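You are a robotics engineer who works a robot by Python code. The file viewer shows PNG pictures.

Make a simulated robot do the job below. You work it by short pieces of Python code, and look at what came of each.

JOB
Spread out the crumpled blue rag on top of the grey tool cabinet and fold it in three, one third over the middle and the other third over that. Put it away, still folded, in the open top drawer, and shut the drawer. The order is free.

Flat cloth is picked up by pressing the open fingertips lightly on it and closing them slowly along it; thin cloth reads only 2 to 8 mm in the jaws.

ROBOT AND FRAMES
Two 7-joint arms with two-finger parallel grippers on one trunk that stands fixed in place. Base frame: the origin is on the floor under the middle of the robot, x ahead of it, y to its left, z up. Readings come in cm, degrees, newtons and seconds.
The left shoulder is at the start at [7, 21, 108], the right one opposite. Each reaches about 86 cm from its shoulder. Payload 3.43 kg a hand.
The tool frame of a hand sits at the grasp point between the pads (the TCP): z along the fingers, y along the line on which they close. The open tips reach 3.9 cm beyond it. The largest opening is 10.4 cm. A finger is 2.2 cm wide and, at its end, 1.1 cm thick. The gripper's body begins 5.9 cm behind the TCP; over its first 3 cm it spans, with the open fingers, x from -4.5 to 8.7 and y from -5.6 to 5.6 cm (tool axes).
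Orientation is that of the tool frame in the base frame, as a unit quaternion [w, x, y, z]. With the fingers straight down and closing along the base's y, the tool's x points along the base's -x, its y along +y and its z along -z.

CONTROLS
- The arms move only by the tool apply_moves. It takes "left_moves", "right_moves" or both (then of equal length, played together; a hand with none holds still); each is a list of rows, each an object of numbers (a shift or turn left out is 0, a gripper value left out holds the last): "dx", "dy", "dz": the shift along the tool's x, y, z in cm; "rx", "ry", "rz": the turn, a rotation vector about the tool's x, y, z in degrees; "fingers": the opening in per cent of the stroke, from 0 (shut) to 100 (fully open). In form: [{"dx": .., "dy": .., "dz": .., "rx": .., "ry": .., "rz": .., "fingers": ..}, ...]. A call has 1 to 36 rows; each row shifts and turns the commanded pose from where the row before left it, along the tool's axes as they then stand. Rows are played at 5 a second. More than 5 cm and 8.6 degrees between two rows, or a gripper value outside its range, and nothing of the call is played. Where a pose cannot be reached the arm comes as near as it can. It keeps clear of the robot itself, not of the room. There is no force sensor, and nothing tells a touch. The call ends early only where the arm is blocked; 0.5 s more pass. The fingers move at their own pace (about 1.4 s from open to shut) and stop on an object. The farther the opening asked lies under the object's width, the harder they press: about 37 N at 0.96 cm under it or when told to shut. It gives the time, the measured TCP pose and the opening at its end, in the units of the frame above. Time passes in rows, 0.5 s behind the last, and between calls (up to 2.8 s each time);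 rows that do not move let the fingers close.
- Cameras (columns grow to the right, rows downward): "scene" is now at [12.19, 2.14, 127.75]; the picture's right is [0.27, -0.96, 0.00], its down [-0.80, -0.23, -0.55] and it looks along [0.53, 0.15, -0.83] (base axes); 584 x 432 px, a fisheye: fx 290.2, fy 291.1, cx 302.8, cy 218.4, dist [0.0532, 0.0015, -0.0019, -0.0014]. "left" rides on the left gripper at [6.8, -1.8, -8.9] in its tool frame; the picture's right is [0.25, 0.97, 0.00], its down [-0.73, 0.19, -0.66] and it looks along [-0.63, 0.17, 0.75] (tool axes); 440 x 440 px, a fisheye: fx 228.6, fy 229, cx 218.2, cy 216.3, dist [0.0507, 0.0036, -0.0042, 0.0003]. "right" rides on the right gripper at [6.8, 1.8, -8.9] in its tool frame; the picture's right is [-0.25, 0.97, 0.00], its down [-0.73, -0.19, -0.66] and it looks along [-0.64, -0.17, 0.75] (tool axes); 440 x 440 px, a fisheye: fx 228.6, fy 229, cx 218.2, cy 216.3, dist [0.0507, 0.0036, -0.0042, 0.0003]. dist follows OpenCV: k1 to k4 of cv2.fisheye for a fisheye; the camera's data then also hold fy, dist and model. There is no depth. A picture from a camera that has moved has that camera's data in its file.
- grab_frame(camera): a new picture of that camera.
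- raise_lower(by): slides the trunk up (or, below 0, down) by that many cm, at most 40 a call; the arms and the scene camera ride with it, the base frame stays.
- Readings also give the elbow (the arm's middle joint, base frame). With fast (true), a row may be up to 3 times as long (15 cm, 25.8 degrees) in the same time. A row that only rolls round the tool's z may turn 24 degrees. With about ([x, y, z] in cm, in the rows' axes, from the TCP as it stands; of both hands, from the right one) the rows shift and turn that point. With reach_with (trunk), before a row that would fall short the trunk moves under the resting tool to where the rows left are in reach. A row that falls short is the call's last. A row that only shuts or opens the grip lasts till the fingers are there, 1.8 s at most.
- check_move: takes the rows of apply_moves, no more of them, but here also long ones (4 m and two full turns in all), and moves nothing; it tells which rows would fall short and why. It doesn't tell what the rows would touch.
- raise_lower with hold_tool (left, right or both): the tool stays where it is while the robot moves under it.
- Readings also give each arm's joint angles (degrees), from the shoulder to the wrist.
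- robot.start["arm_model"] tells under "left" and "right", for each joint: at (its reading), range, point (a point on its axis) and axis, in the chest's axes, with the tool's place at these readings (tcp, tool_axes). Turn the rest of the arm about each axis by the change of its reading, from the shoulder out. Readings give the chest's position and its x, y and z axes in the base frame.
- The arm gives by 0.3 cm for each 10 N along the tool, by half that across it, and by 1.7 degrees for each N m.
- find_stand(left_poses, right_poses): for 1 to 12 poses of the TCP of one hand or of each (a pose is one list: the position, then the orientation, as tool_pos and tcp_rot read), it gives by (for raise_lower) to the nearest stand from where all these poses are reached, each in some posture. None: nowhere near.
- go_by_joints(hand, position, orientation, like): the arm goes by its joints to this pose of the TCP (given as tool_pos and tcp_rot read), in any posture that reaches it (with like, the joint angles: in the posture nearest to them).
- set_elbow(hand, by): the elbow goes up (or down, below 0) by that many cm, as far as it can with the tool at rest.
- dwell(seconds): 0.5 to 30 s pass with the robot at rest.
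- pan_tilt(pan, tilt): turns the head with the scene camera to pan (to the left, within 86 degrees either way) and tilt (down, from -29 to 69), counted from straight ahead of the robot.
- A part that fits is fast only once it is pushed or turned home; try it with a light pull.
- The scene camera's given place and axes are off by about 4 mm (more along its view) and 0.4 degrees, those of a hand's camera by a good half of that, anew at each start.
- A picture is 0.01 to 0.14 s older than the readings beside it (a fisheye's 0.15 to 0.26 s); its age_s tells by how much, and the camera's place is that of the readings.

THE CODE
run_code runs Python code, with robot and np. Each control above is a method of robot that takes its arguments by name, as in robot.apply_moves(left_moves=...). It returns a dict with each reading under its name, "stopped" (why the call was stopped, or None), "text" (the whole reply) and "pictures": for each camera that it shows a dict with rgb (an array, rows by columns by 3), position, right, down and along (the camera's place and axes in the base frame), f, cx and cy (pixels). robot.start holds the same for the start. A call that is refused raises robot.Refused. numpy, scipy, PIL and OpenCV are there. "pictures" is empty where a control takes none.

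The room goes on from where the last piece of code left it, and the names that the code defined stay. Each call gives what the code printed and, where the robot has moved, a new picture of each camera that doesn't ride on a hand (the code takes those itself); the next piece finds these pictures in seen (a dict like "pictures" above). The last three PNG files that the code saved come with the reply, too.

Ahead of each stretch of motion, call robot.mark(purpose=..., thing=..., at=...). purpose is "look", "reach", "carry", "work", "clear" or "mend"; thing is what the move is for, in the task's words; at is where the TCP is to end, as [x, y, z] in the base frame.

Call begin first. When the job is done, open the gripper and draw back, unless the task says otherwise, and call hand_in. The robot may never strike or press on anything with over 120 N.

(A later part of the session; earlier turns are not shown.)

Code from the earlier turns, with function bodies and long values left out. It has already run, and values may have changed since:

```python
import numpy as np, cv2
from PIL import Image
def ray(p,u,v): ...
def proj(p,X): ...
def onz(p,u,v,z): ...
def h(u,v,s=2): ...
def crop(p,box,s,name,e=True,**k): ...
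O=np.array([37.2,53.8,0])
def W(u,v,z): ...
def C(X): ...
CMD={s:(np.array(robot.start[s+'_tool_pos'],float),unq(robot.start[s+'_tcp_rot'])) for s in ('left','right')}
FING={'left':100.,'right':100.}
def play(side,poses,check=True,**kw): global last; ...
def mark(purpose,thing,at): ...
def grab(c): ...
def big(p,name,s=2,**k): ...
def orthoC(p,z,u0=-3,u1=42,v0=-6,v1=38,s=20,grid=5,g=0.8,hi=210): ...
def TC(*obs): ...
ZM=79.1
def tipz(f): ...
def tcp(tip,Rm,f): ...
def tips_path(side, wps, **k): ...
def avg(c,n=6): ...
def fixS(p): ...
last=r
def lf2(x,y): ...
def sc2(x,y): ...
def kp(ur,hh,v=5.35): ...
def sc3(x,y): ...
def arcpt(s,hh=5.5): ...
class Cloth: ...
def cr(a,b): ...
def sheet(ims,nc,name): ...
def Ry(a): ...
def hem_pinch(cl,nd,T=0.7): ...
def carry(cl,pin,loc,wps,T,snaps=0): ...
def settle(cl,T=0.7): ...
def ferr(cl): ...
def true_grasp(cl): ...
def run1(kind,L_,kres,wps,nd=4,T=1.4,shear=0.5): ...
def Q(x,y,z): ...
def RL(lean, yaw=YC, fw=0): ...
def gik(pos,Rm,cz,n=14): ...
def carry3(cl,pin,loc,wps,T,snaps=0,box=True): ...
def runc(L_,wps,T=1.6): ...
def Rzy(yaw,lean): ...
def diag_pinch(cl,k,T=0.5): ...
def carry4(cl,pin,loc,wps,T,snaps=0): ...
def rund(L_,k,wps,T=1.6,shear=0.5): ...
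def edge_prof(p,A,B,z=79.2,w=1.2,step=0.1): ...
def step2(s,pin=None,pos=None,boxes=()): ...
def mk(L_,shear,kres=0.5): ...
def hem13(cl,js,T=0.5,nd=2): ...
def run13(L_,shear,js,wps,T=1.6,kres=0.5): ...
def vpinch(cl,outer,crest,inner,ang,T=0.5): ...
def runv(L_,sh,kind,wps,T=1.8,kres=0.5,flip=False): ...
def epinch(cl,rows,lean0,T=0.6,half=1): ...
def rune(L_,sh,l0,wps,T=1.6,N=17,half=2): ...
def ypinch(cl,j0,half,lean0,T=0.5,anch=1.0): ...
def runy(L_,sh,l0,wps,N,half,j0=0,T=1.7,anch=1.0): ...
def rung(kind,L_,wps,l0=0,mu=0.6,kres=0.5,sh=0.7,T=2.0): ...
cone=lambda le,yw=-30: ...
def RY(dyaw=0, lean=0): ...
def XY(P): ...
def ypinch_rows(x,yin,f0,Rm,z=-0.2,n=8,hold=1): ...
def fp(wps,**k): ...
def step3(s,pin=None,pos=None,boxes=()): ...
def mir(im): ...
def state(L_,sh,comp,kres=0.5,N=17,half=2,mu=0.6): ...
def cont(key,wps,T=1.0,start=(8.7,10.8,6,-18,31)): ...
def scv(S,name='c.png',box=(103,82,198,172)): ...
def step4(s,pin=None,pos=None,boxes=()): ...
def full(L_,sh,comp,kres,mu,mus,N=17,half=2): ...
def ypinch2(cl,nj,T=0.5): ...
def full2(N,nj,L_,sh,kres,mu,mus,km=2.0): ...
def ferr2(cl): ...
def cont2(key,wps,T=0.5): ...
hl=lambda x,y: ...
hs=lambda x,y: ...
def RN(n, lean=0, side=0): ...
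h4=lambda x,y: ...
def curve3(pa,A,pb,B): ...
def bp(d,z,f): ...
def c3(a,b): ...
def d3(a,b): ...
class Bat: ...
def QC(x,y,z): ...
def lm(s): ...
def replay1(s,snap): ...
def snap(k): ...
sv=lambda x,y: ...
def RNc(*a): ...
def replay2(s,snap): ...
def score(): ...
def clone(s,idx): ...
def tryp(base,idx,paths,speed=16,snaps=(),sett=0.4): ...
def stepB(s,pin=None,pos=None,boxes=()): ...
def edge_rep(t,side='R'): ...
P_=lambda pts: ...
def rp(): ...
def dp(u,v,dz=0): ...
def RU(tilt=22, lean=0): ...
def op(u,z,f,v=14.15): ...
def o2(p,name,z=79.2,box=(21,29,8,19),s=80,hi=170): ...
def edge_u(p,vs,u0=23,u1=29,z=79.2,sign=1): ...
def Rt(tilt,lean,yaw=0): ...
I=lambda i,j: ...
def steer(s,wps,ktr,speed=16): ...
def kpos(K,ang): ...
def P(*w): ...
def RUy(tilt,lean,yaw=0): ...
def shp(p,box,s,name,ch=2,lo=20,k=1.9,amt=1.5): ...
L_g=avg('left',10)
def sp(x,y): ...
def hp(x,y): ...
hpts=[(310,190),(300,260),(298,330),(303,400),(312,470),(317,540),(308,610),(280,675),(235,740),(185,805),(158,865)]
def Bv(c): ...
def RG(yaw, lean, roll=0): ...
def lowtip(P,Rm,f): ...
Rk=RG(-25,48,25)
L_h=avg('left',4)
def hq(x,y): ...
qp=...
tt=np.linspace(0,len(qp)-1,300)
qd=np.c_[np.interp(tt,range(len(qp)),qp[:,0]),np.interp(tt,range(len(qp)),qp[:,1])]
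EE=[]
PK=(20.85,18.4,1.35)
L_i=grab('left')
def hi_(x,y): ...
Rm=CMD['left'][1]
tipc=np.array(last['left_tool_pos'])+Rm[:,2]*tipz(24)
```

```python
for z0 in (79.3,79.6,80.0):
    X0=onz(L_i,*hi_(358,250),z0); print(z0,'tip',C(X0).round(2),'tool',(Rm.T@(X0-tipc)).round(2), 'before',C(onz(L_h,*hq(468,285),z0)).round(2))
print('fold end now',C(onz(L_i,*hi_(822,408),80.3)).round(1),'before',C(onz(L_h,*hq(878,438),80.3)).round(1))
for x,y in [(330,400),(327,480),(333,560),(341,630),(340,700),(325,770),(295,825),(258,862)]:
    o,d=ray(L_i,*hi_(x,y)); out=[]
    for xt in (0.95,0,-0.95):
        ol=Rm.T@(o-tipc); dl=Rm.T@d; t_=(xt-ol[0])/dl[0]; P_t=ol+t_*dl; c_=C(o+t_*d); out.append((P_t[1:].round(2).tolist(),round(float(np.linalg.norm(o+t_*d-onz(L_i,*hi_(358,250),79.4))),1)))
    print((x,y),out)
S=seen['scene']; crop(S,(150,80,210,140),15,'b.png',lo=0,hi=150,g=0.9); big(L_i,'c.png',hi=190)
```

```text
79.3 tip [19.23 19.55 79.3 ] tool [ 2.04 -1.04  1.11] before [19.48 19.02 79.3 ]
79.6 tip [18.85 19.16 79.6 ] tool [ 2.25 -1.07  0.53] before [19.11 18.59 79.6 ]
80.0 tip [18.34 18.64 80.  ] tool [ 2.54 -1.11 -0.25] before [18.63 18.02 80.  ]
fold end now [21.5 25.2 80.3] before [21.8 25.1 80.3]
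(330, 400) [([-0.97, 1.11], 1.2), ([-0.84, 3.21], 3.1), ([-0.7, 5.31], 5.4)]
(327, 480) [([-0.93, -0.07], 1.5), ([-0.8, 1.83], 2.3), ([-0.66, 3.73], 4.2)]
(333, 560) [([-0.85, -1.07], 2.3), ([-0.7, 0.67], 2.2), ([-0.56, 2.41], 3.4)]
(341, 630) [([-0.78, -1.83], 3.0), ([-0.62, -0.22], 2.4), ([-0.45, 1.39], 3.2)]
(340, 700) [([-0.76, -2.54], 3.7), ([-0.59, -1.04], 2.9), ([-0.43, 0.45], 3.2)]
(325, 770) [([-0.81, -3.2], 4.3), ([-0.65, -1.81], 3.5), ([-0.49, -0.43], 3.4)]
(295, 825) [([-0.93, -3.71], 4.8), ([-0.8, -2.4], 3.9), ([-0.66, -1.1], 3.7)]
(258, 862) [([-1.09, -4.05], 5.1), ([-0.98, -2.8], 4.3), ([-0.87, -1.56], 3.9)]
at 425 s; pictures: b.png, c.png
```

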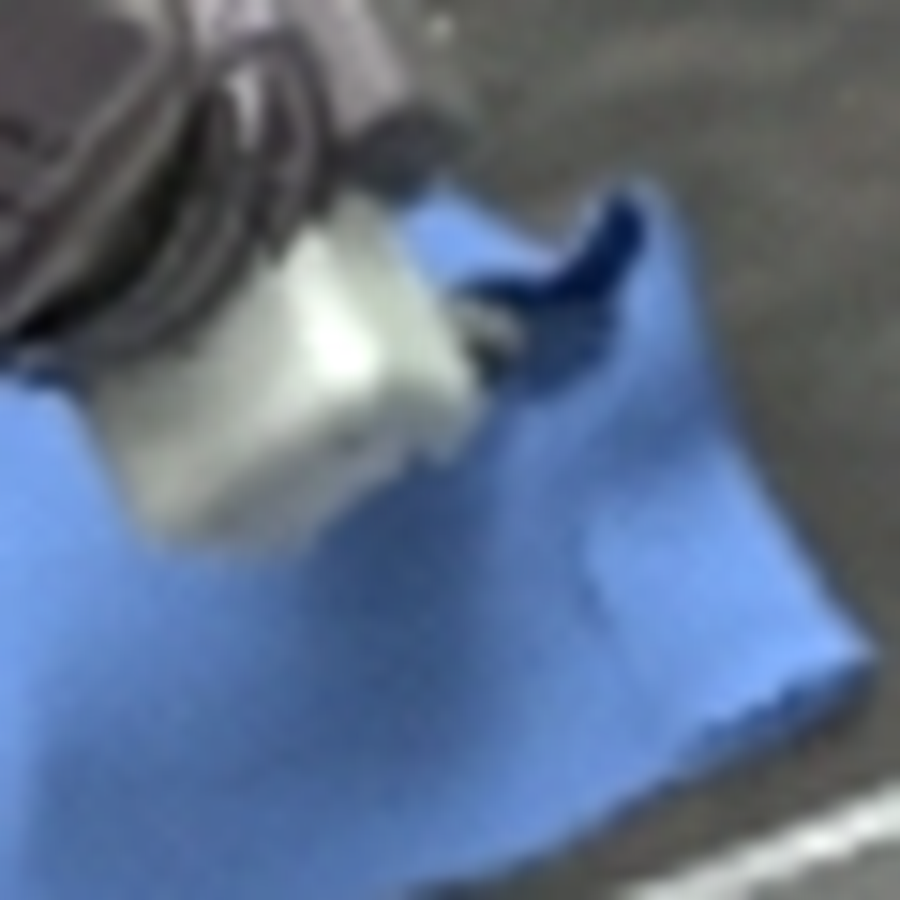

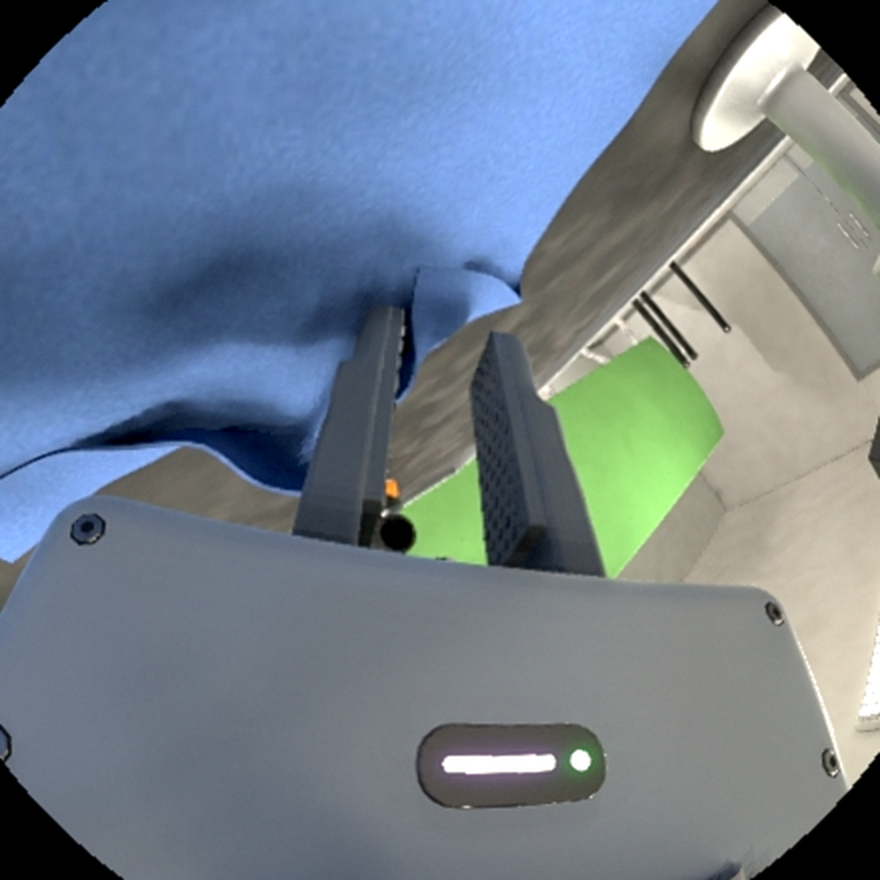

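```python
d_=C(O+Rk[:,1]*0.4+Rk[:,2]*0.4); PK2=np.array(PK)+d_+[-0.1,0,0]; print(PK2)
poses=[(tcp(*lowtip(np.array(PK)+(PK2-PK)*0.6,Rk,24)),Rk,24)]+[(tcp(*lowtip(PK2,Rk,f)),Rk,f) for f in (21,17,13,9,6,3,0,0,0)]
r=play('left',poses)
L_i=grab('left')
crop(L_i,(170,105,280,215),9,'a.png',lo=0,hi=190,g=0.9)
```

```text
[20.8249345  18.96069755  1.35175493]
t=427.1 left pos [63.78 51.52 82.27] cab [20.19 17.44 82.27] err [ 0.01 -0.06  0.34] aerr 0.2 gap 0.21 q [-54.5, 123.6, 25.6, 91.1, -24.4, -19.1, 73.6] chest z 102.84 stopped None
at 427 s; pictures: scene, a.png
```

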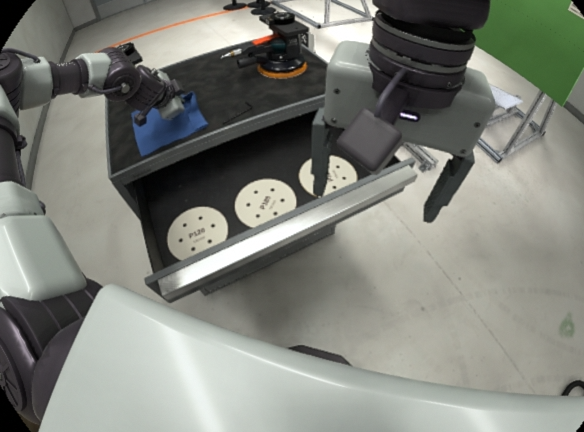

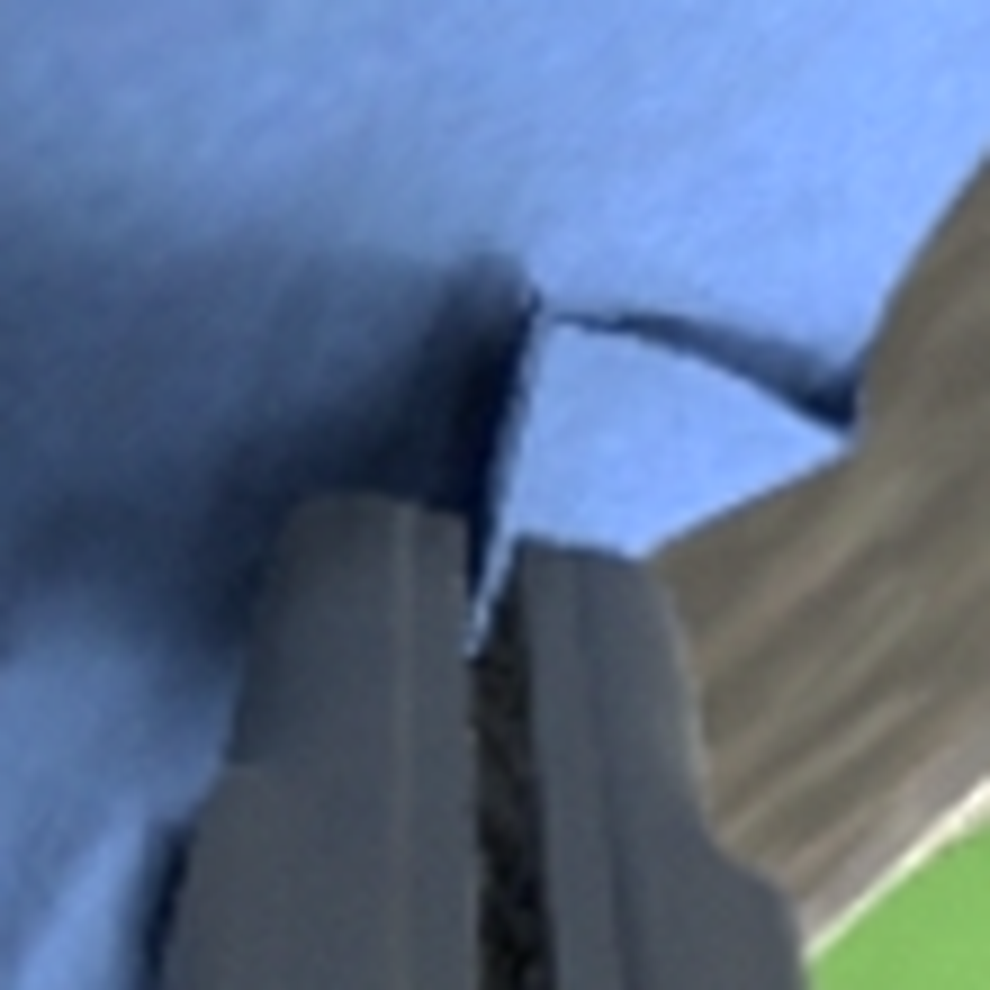

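```python
plate=np.array([W(u_,25+(u_-8.1)*0.1,z_) for u_ in np.linspace(8.1,14.7,8) for z_ in (91,92.8,95)]+[W(8.1,v_,z_) for v_ in (27,30) for z_ in (91,92.8)])
def clear(tip,Rm,f=0):
    T_=tcp(tip,Rm,f); q=(plate-T_)@Rm
    def bd(lo,hi): return np.linalg.norm(np.maximum(np.maximum(np.array(lo)-q,q-np.array(hi)),0),axis=1).min()
    return round(bd([-4.5,-5.6,-9],[8.7,5.6,-5.9]),1),round(bd([-5,-6,-25],[10,6,-9]),1)
wp=[(W(18.8,19.3,ZM+3.6),RG(-34,46,10),0),(W(15.8,21.2,ZM+3.3),RG(-44,46,-5),0),(W(14.3,22.1,ZM+1.3),RG(-46,46,-8),0)]
print([clear(t,R_) for t,R_,f in wp])
print([clear(wp[2][0],RG(y_,l_,0)) for y_,l_ in ((-30,46),(-38,46),(-30,52),(-38,52))])
```

```text
[(np.float64(3.0), np.float64(4.1)), (np.float64(0.0), np.float64(0.8)), (np.float64(0.0), np.float64(0.9))]
[(np.float64(1.6), np.float64(3.3)), (np.float64(1.0), np.float64(2.4)), (np.float64(2.6), np.float64(4.6)), (np.float64(1.8), np.float64(3.7))]
at 427 s; pictures: none, as the robot has not moved
```

```python
def clear2(tip,Rm,f=0):
    T_=tcp(tip,Rm,f); q=(plate-T_)@Rm
    bd=lambda lo,hi: np.linalg.norm(np.maximum(np.maximum(np.array(lo)-q,q-np.array(hi)),0),axis=1).min()
    body=bd([-4.5,-5.6,-13],[4.0,5.6,-5.9]); cam=bd([3,-5,-16],[9.5,1.5,-5.9]); wr=bd([-6,-6,-30],[6,6,-13])
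    cs=np.array([[x,y,z] for x in(-4.5,4.0) for y in(-5.6,5.6) for z in(-5.9,-9)]+[[9,y,z] for y in(-4.5,1) for z in(-6,-11)])
    return [round(float(a),1) for a in (body,cam,wr,(T_+cs@Rm.T)[:,2].min()-ZM)]
wp=[(W(18.8,19.3,ZM+3.4),RG(-30,50,10),0),(W(15.6,21.0,ZM+3.0),RG(-38,50,0),0),(W(14.3,22.0,ZM+1.35),RG(-40,49,0),0)]
print([clear2(t,R_) for t,R_,f in wp])
mark('work','blue rag',tcp(*wp[2]))
r=play('left',tips_path('left',wp[:2],nmin=7))
L_i=grab('left'); L_i=grab('left'); big(L_i,'b.png',hi=190)
Sa=avg('scene',4); crop(Sa,(130,73,215,158),11,'a.png',lo=0,hi=150,g=0.9)
im=np.array(orthoC(L_i,79.4,u0=4,u1=30,v0=2,v1=30,s=32,hi=190,g=1)).astype(np.float32)
im=im+1.5*(cv2.GaussianBlur(im,(0,0),2)-cv2.GaussianBlur(im,(0,0),18))
Image.fromarray(np.clip(im,0,255).astype(np.uint8)).save('c.png'); print(C(L_i['position']))
```

```text
[[6.4, 7.3, 9.7, 3.9], [3.9, 4.6, 6.9, 3.9], [2.7, 5.4, 5.9, 2.4]]
t=429.1 left pos [61.16 57.1  83.63] cab [14.36 19.46 83.63] err [-0.29 -0.    0.11] aerr 0.4 gap 0.21 q [-44.5, 115.0, 12.9, 86.1, -10.4, -2.5, 28.4] chest z 102.91 stopped None
[ 4.23353636 17.40769858 88.01      ]
at 429 s; pictures: scene, b.png, a.png, c.png
```

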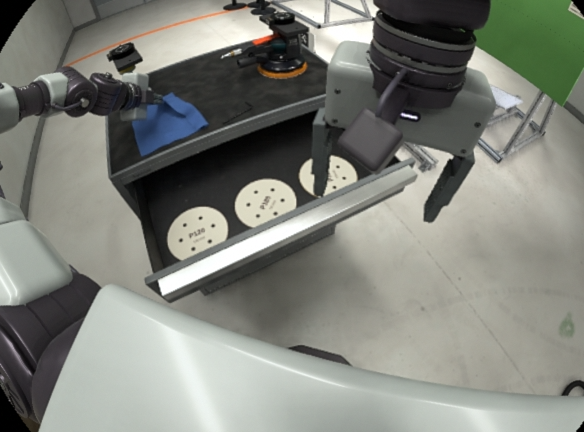

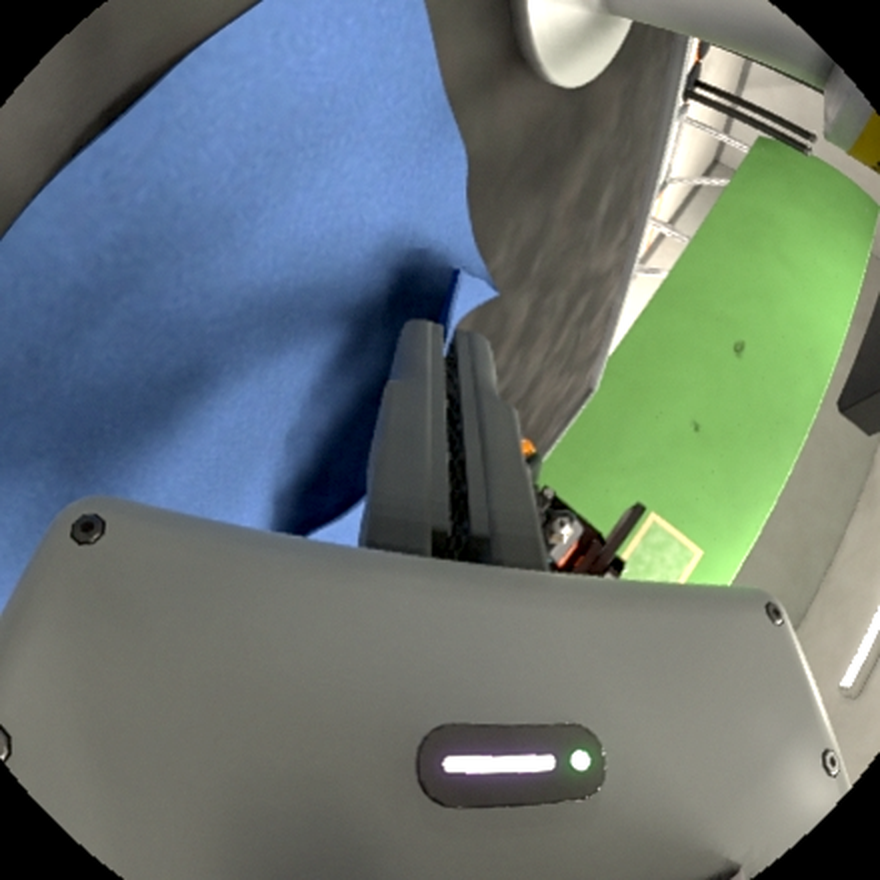

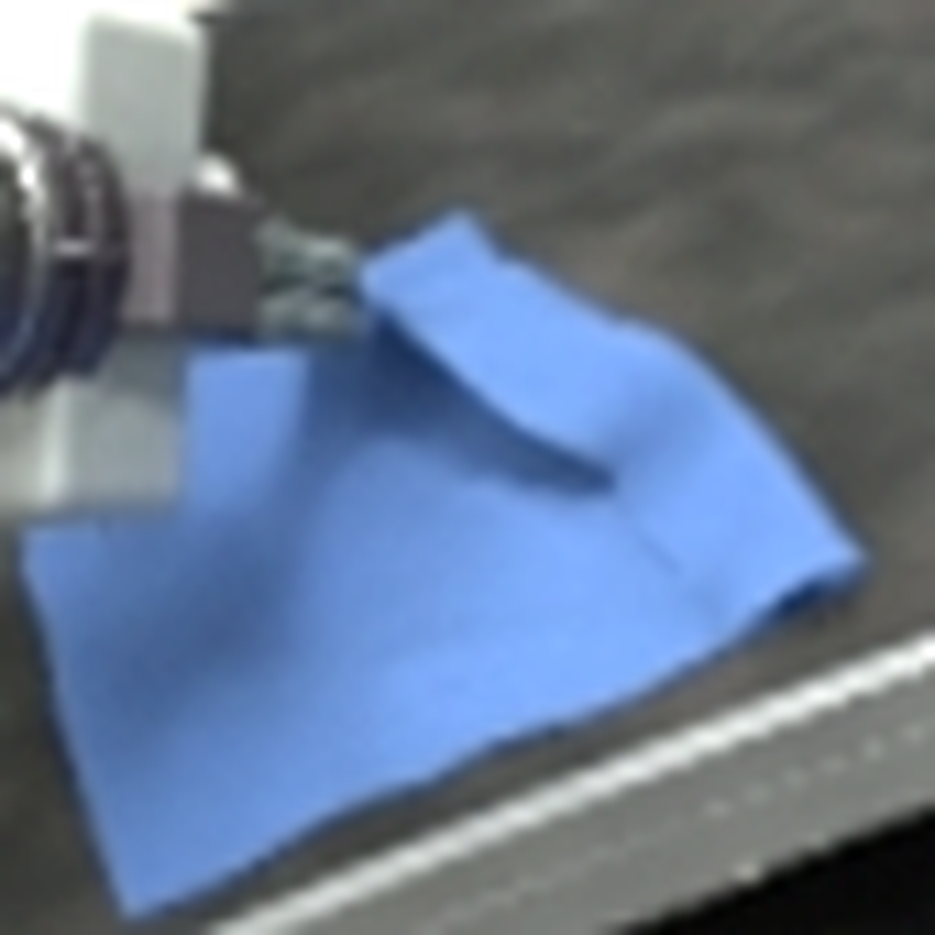

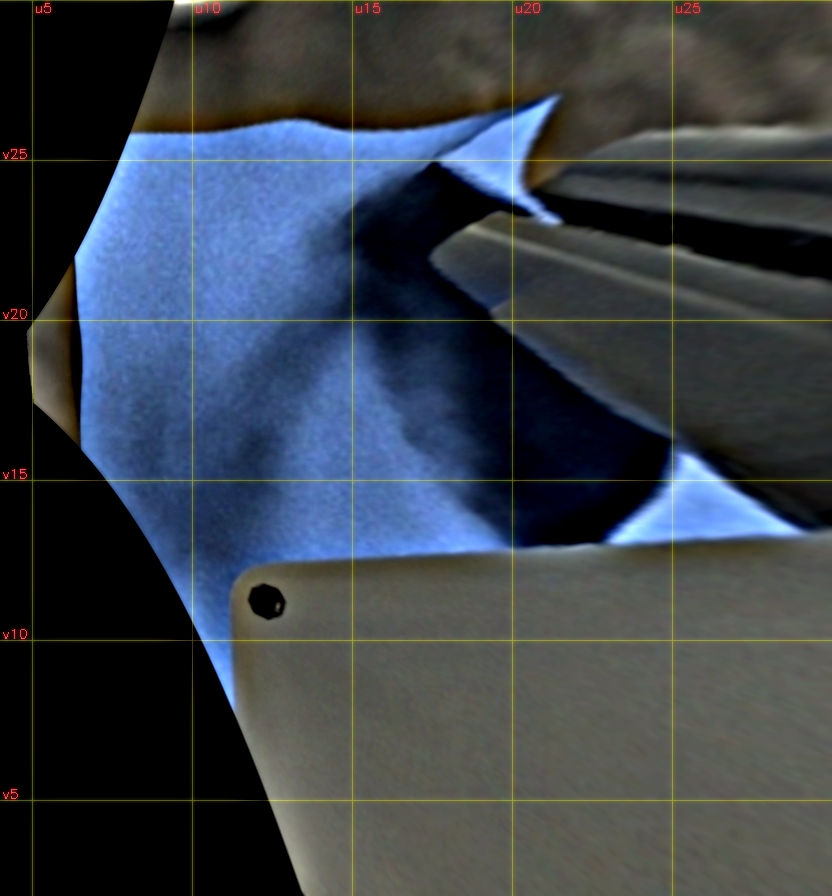

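```python
Rm=CMD['left'][1]; tipc=np.array(last['left_tool_pos'])+Rm[:,2]*tipz(0)
o,d=ray(L_i,*h(458,268))
for xt in (2.0,2.3,2.6,2.9):
    ol=Rm.T@(o-tipc); dl=Rm.T@d; t_=(xt-ol[0])/dl[0]; print(xt,(ol+t_*dl).round(2),(C(o+t_*d)-[0,0,ZM]).round(2))
print(C(tipc))
orthoC(fixS(Sa),79.3,u0=2,u1=32,v0=0,v1=30,s=30,hi=150,g=1).save('c.png')
```

```text
2.0 [2.   0.28 2.24] [15.   23.52  1.89]
2.3 [2.3  0.16 1.4 ] [14.31 23.13  2.33]
2.6 [2.6  0.03 0.55] [13.63 22.74  2.78]
2.9 [ 2.9  -0.09 -0.29] [12.94 22.35  3.23]
[15.40289085 20.7920365  82.21173413]
at 429 s; pictures: c.png
```

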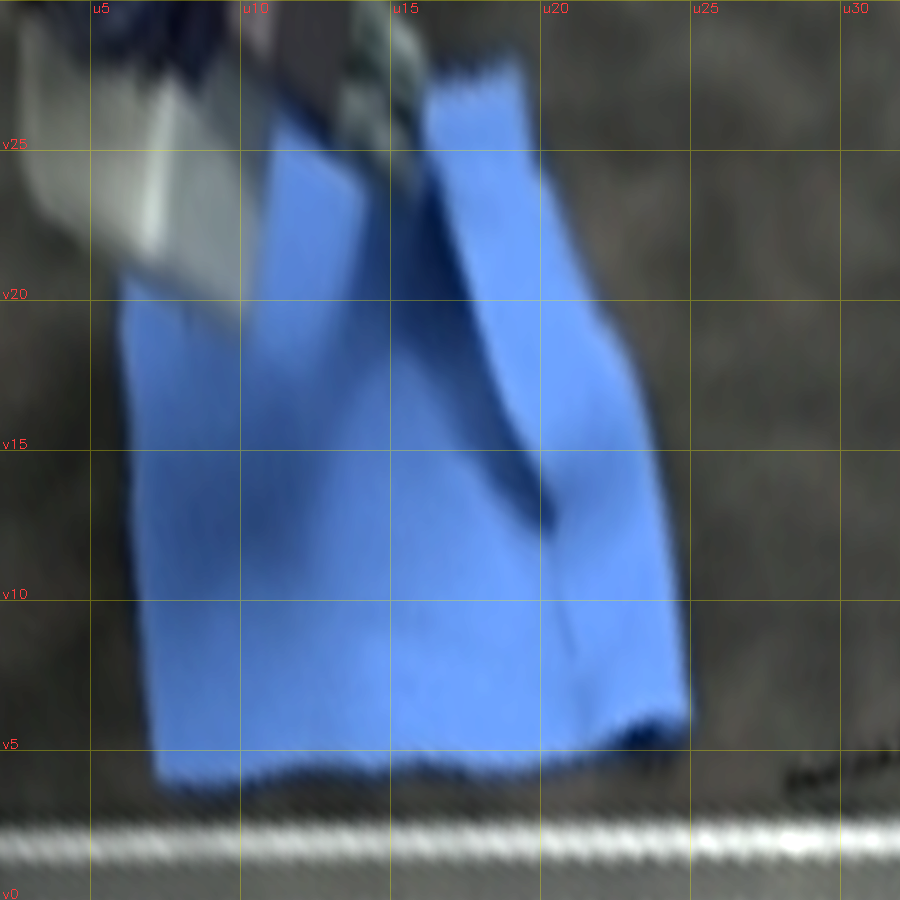

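```python
Rk3=RG(-40,49,0); tip3=W(14.6,22.3,ZM+1.15); print(clear2(tip3,Rk3),clear2(tip3,Rk3,14))
r=play('left',tips_path('left',[(W(14.7,22.1,ZM+2.2),Rk3,0),(tip3,Rk3,0)],nmin=5))
L_i=grab('left'); L_i=grab('left'); big(L_i,'b.png',hi=190)
Sa=avg('scene',4); crop(Sa,(130,73,215,158),11,'a.png',lo=0,hi=150,g=0.9)
orthoC(fixS(Sa),79.3,u0=2,u1=32,v0=0,v1=30,s=30,hi=150,g=1).save('c.png')
```

```text
[2.5, 5.2, 5.5, 2.2] [2.6, 5.2, 5.7, 2.4]
t=430.4 left pos [61.74 58.82 81.91] cab [13.54 21.08 81.91] err [0.04 0.03 0.21] aerr 0.8 gap 0.21 q [-50.3, 115.6, 14.1, 79.9, -6.6, 2.8, 27.3] chest z 102.91 stopped None
at 430 s; pictures: scene, b.png, a.png, c.png
```

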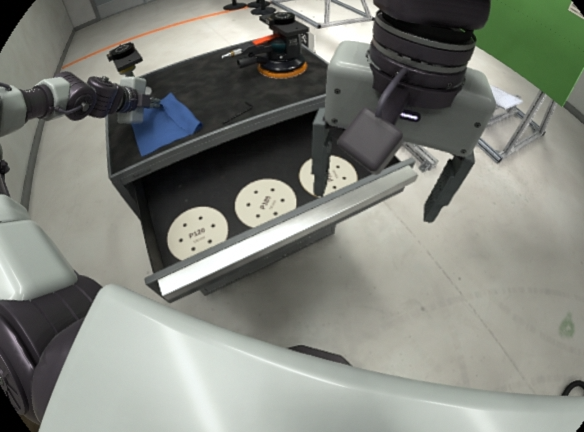

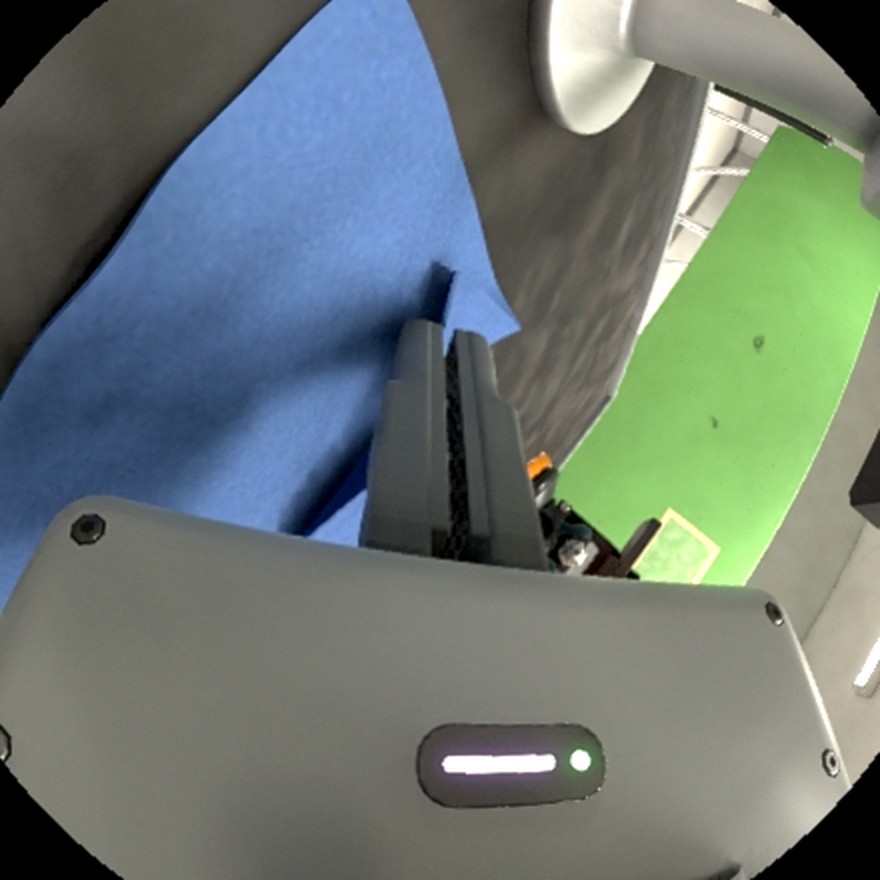

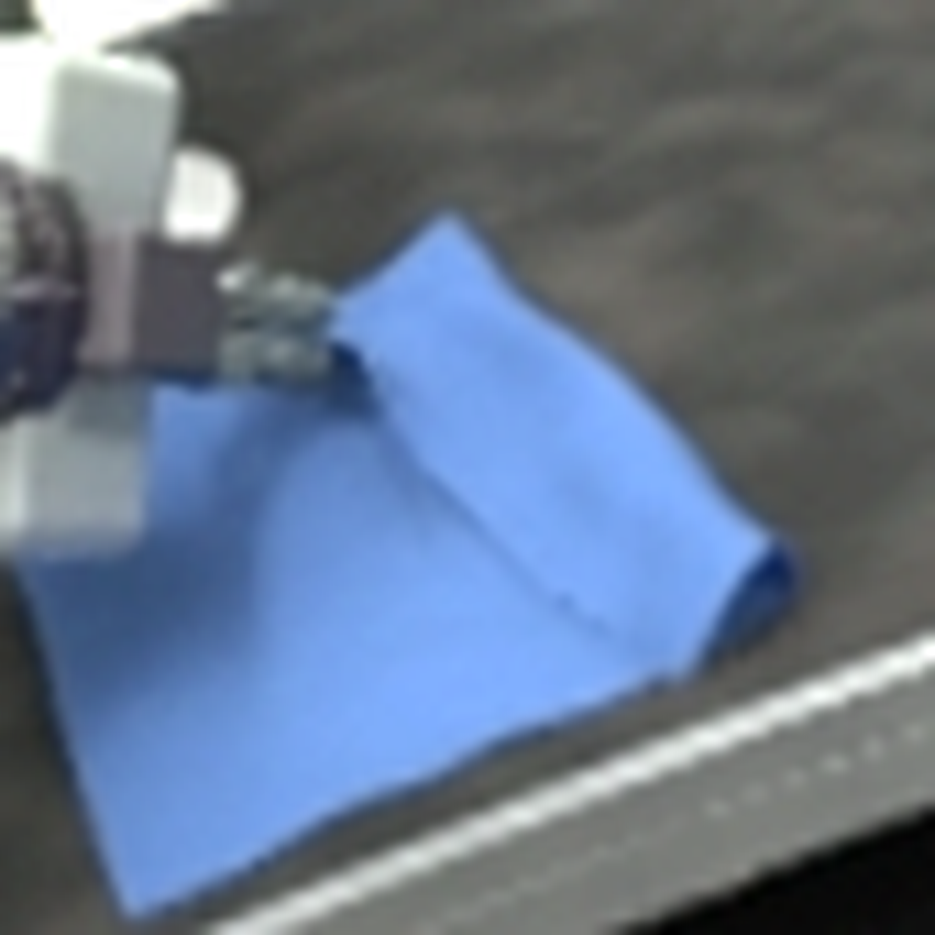

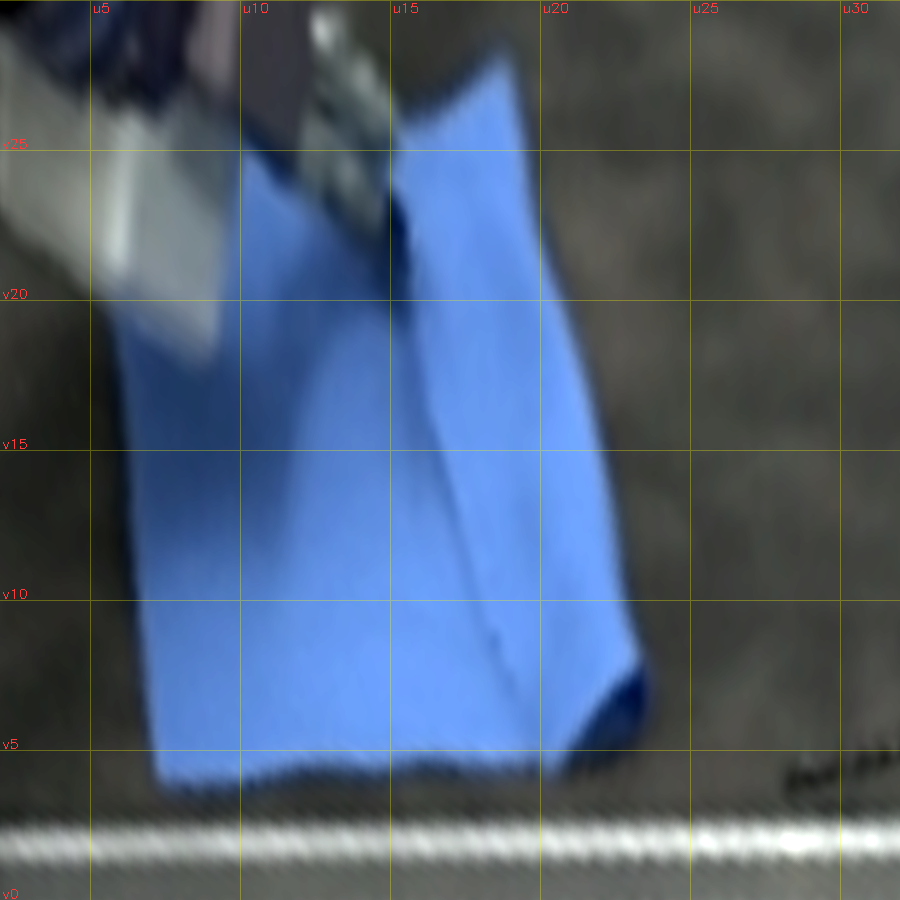

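```python
print('K2',C(onz(L_i,*h(455,272),79.6)).round(1))
P3=C(tip3)-[0,0,ZM]
Rf=RG(-5,45,22)
mark('clear','blue rag',tcp(*lowtip(P3+[-1.6,-2.0,0.8],Rk3,15)))
poses=[(tcp(*lowtip(P3,Rk3,f)),Rk3,f) for f in (5,10,15)]
r=play('left',poses+tips_path('left',[lowtip(P3+[-1.2,-1.5,0.15],Rk3,15)],nmin=3)[0:0])
mark('reach','blue rag',tcp(*lowtip((21.8,5.9,1.2),Rf,22)))
r=play('left',tips_path('left',[lowtip(P3+[-1.1,-1.4,0.2],Rk3,15),lowtip((14.0,16,4.5),RG(-30,47,8),20),lowtip((21.0,3.2,4.2),Rf,22)]))
L_j=grab('left'); L_j=avg('left',4); big(L_j,'b.png',hi=190)
Sa=avg('scene',4); crop(Sa,(125,73,215,163),10,'a.png',lo=0,hi=150,g=0.9)
im=np.array(orthoC(L_j,79.4,u0=4,u1=30,v0=0,v1=28,s=32,hi=190,g=1)).astype(np.float32)
im=im+1.5*(cv2.GaussianBlur(im,(0,0),2)-cv2.GaussianBlur(im,(0,0),18))
Image.fromarray(np.clip(im,0,255).astype(np.uint8)).save('c.png'); print(C(L_j['position']))
```

```text
K2 [13.4 24.3 79.6]
t=431.5 left pos [61.77 58.74 82.42] cab [13.61 21.04 82.42] err [-0.25 -0.07 -0.03] aerr 0.5 gap 1.53 q [-49.2, 116.1, 14.0, 79.9, -7.8, 3.1, 27.5] chest z 102.91 stopped None
t=434.2 left pos [52.95 40.46 85.89] cab [20.55  1.97 85.89] err [-0.1  -0.19  0.02] aerr 0.5 gap 2.29 q [-46.1, 140.0, 29.2, 123.0, -65.1, -30.2, 133.9] chest z 103.19 stopped None
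[14.19429364 -6.78487496 89.24      ]
at 434 s; pictures: scene, b.png, a.png, c.png
```

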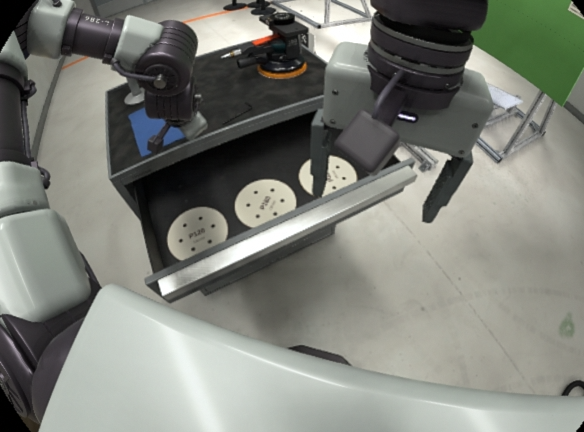

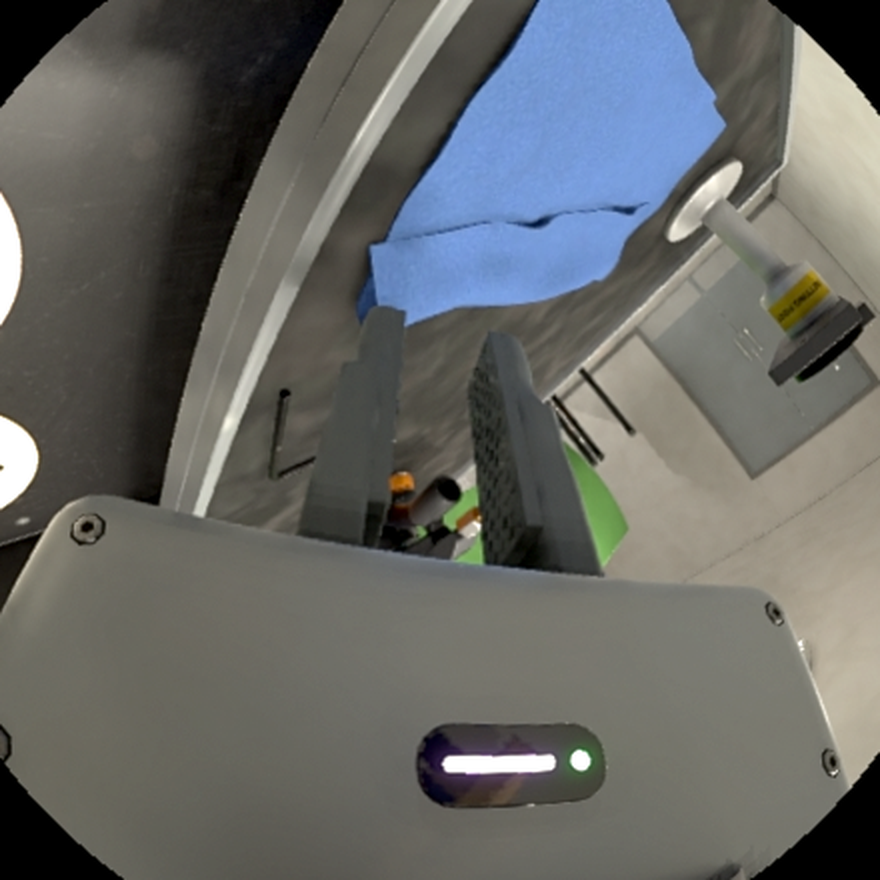

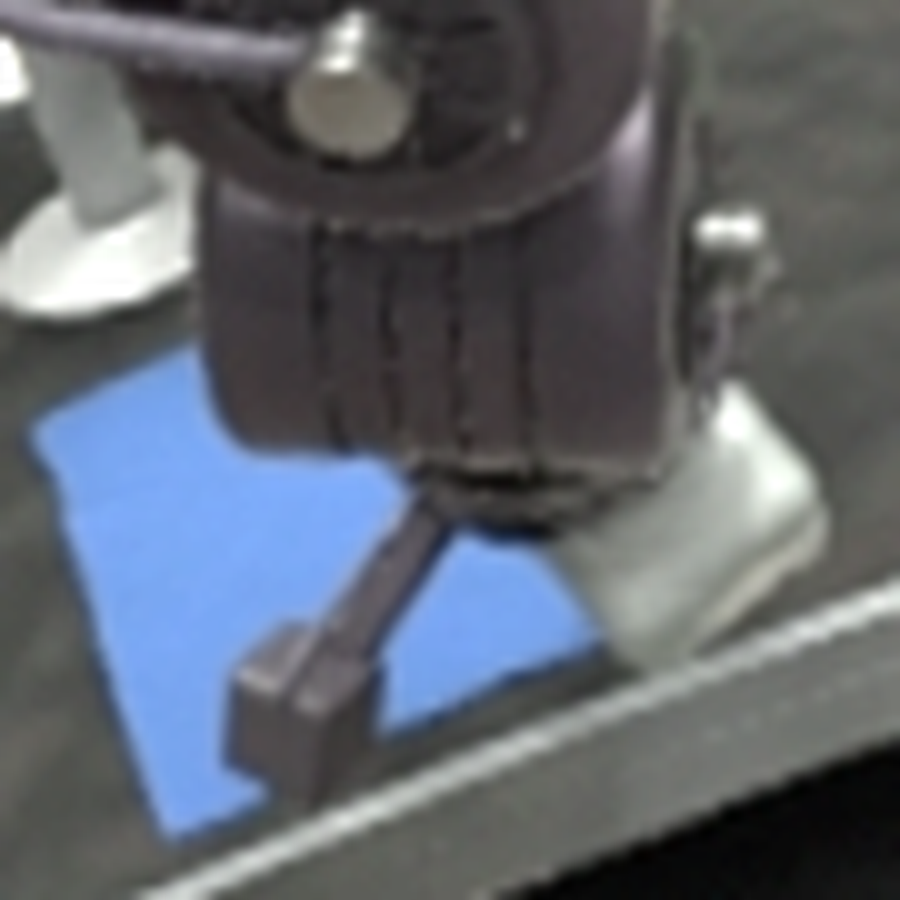

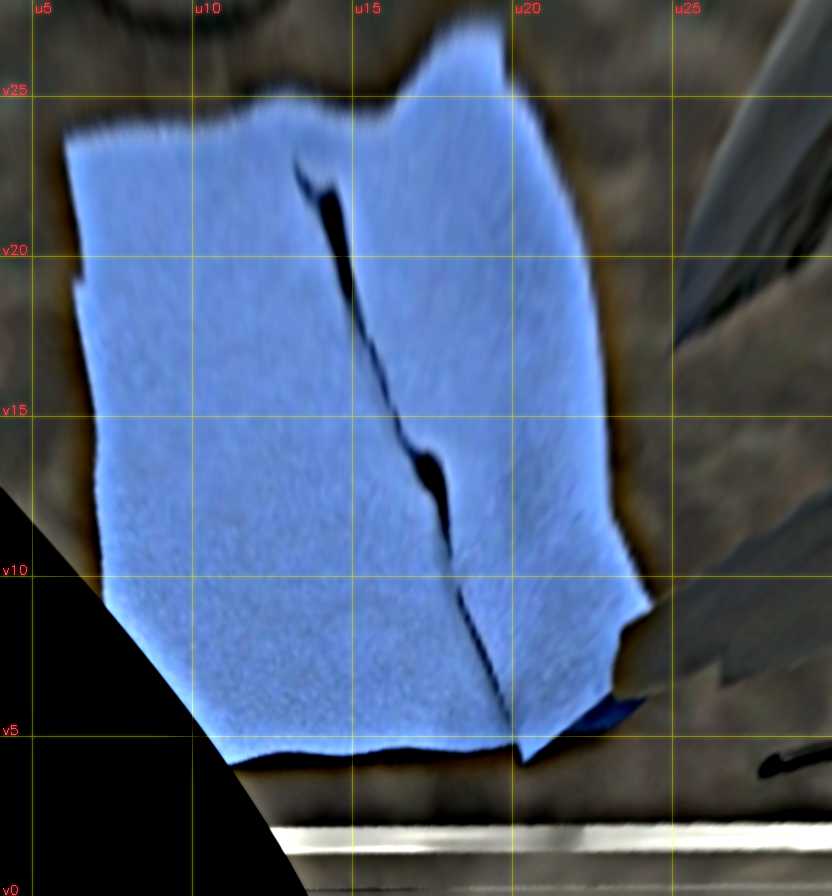

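```python
Rf=RG(12,45,18)
print(clear2(*lowtip((22.1,5.5,1.0),Rf,22)))
r=play('left',tips_path('left',[lowtip((22.3,3.0,2.3),Rf,22)],nmin=5))
L_k=grab('left'); L_k=avg('left',6)
crop(L_k,(170,100,260,190),11,'a.png',lo=0,hi=190,g=0.9); crop(L_j,(150,100,240,190),11,'b.png',lo=0,hi=190,g=0.9); print(C(L_k['position']))
```

```text
[22.4, 26.4, 27.0, 2.8]
t=435.6 left pos [53.94 39.15 84.04] cab [22.18  1.76 84.04] err [-0.1  -0.1   0.05] aerr 0.5 gap 2.29 q [-58.8, 146.6, 42.1, 113.3, -82.6, -22.5, 150.4] chest z 103.06 stopped None
[18.30066109 -8.27421922 87.79      ]
at 436 s; pictures: scene, a.png, b.png
```

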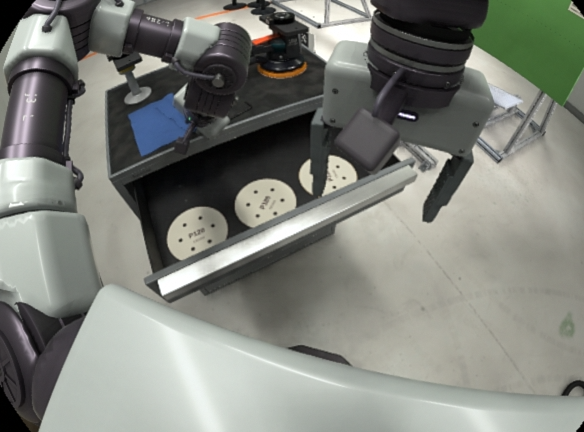

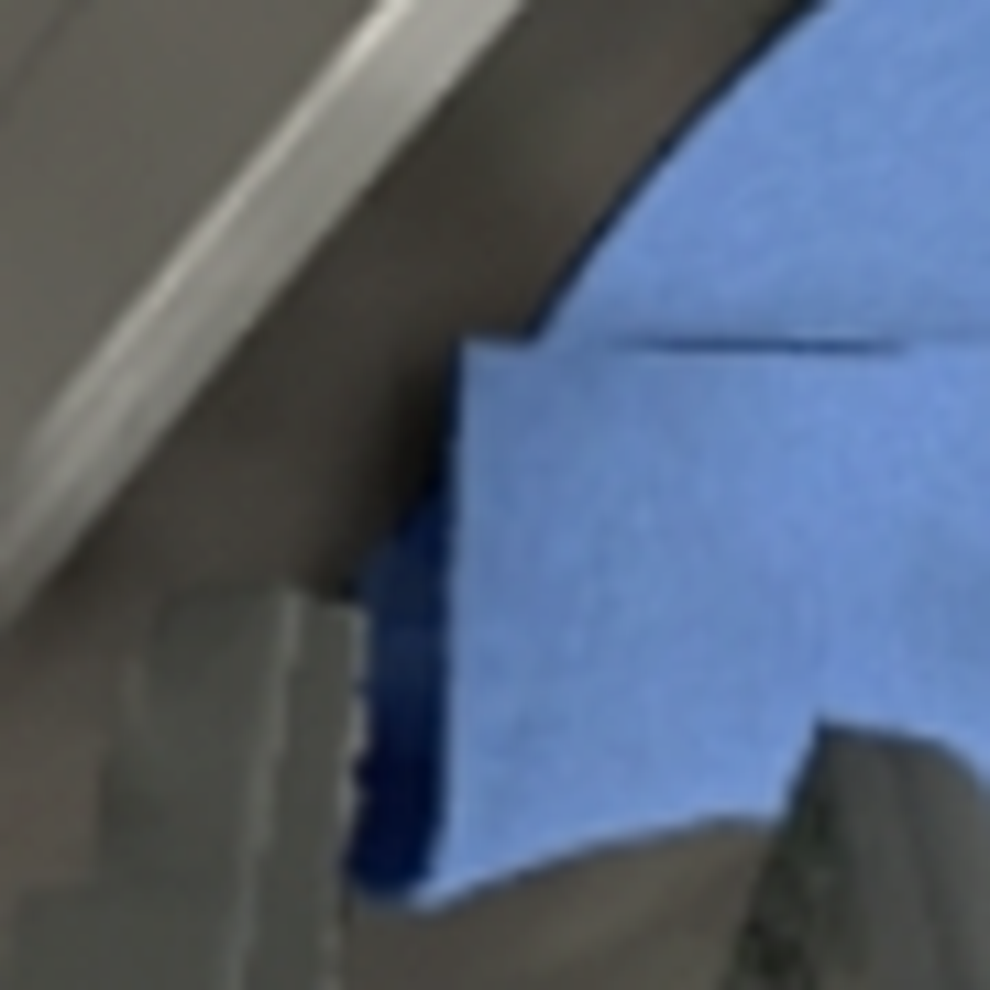

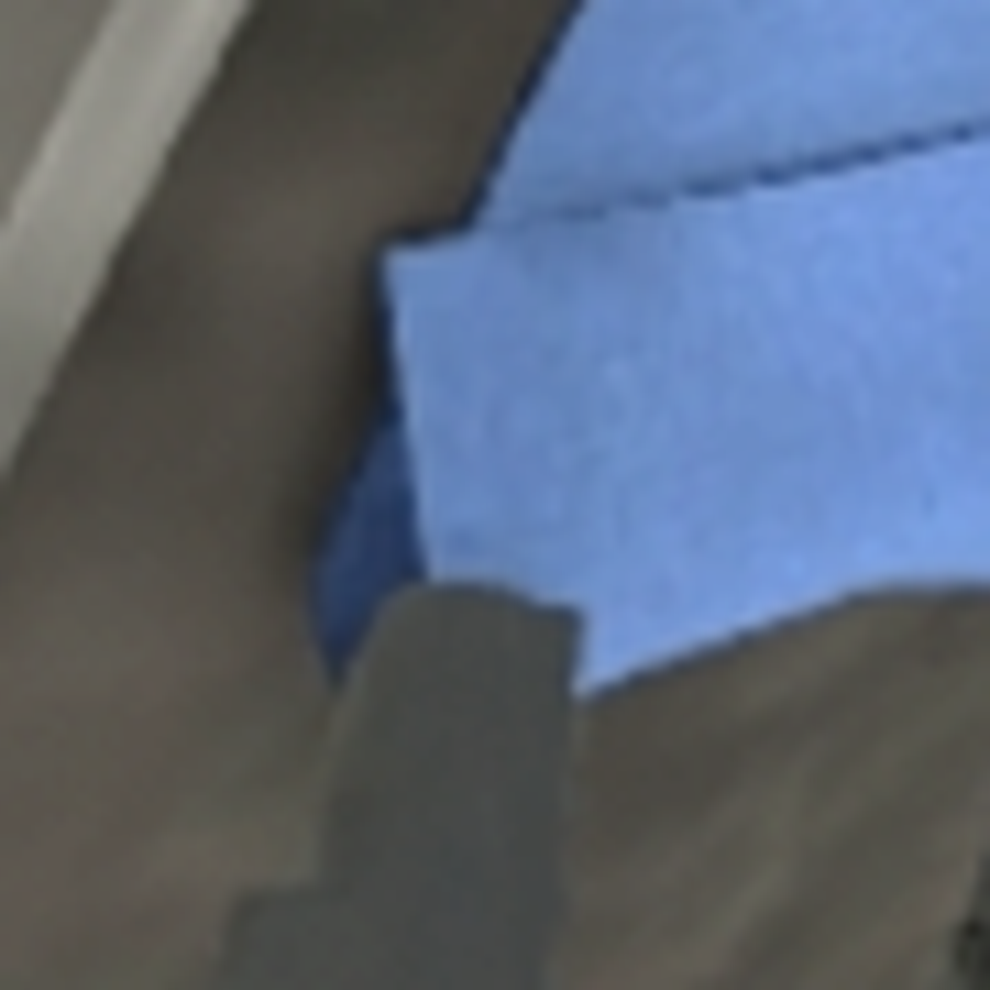

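```python
def pk(x,y): return (170+x/11-0.5,100+y/11-0.5)
def pj(x,y): return (150+x/11-0.5,100+y/11-0.5)
print('K3',TC((L_k,*pk(462,340)),(L_j,*pj(382,250))))
print('cross',TC((L_k,*pk(535,342)),(L_j,*pj(470,232))))
jl=np.array([pj(382,250),pj(400,370),pj(415,480),pj(430,580),pj(445,690),pj(455,780)])
tt=np.linspace(0,len(jl)-1,300); jd=np.c_[np.interp(tt,range(len(jl)),jl[:,0]),np.interp(tt,range(len(jl)),jl[:,1])]
Rm=CMD['left'][1]; tipc=np.array(last['left_tool_pos'])+Rm[:,2]*tipz(22)
for x,y in [(462,340),(460,430),(457,520),(453,620),(450,720),(446,810),(430,890)]:
    zs=np.arange(78.6,82.5,0.02); Xs=np.array([onz(L_k,*pk(x,y),z) for z in zs]); uv=proj(L_j,Xs[None])[0]
    D=np.linalg.norm(uv[:,None]-jd[None],axis=2); dm=D.min(1); k=dm.argmin(); c_=C(Xs[k]); print((x,y),c_[:2].round(2),round(c_[2]-ZM,2),'tool',(Rm.T@(Xs[k]-tipc)).round(2),round(dm[k],2))
for x,y in [(445,485),(365,565),(350,880)]: print(C(onz(L_k,*pk(x,y),79.25)).round(2),C(onz(L_k,*pk(x,y),80.0)).round(2))
```

```text
K3 (array([20.22,  3.93, 79.64]), [0.03, 0.03])
cross (array([20.02,  4.53, 79.63]), [0.03, 0.03])
(462, 340) [20.23  3.87] 0.6 tool [ 1.8  -0.8   2.24] 0.03
(460, 430) [20.63  4.05] 0.88 tool [ 1.32 -0.69  2.1 ] 0.07
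(457, 520) [21.04  4.22] 1.16 tool [ 0.82 -0.58  1.96] 0.03
(453, 620) [21.5  4.4] 1.48 tool [ 0.27 -0.46  1.79] 0.09
(450, 720) [21.97  4.61] 1.8 tool [-0.3  -0.33  1.64] 0.09
(446, 810) [22.41  4.81] 2.08 tool [-0.84 -0.22  1.52] 0.03
(430, 890) [22.93  5.14] 2.2 tool [-1.46 -0.17  1.59] 0.03
[21.22  5.5  79.25] [20.96  4.29 80.  ]
[21.94  5.4  79.25] [21.62  4.2  80.  ]
[24.44  8.21 79.25] [23.9   6.76 80.  ]
at 436 s; pictures: none, as the robot has not moved
```

```python
PF=np.array([22.2,5.75,1.05])
r=play('left',tips_path('left',[lowtip((22.35,4.4,1.35),Rf,22),lowtip(PF,Rf,22)],nmin=5))
L_m=grab('left'); L_m=grab('left')
crop(L_m,(170,110,260,200),11,'a.png',lo=0,hi=190,g=0.9)
```

```text
t=436.8 left pos [55.75 41.15 83.01] cab [22.01  4.45 83.01] err [-0.18 -0.09  0.27] aerr 0.5 gap 2.29 q [-60.0, 145.6, 39.5, 107.3, -77.4, -24.0, 143.5] chest z 103.02 stopped None
at 437 s; pictures: scene, a.png
```

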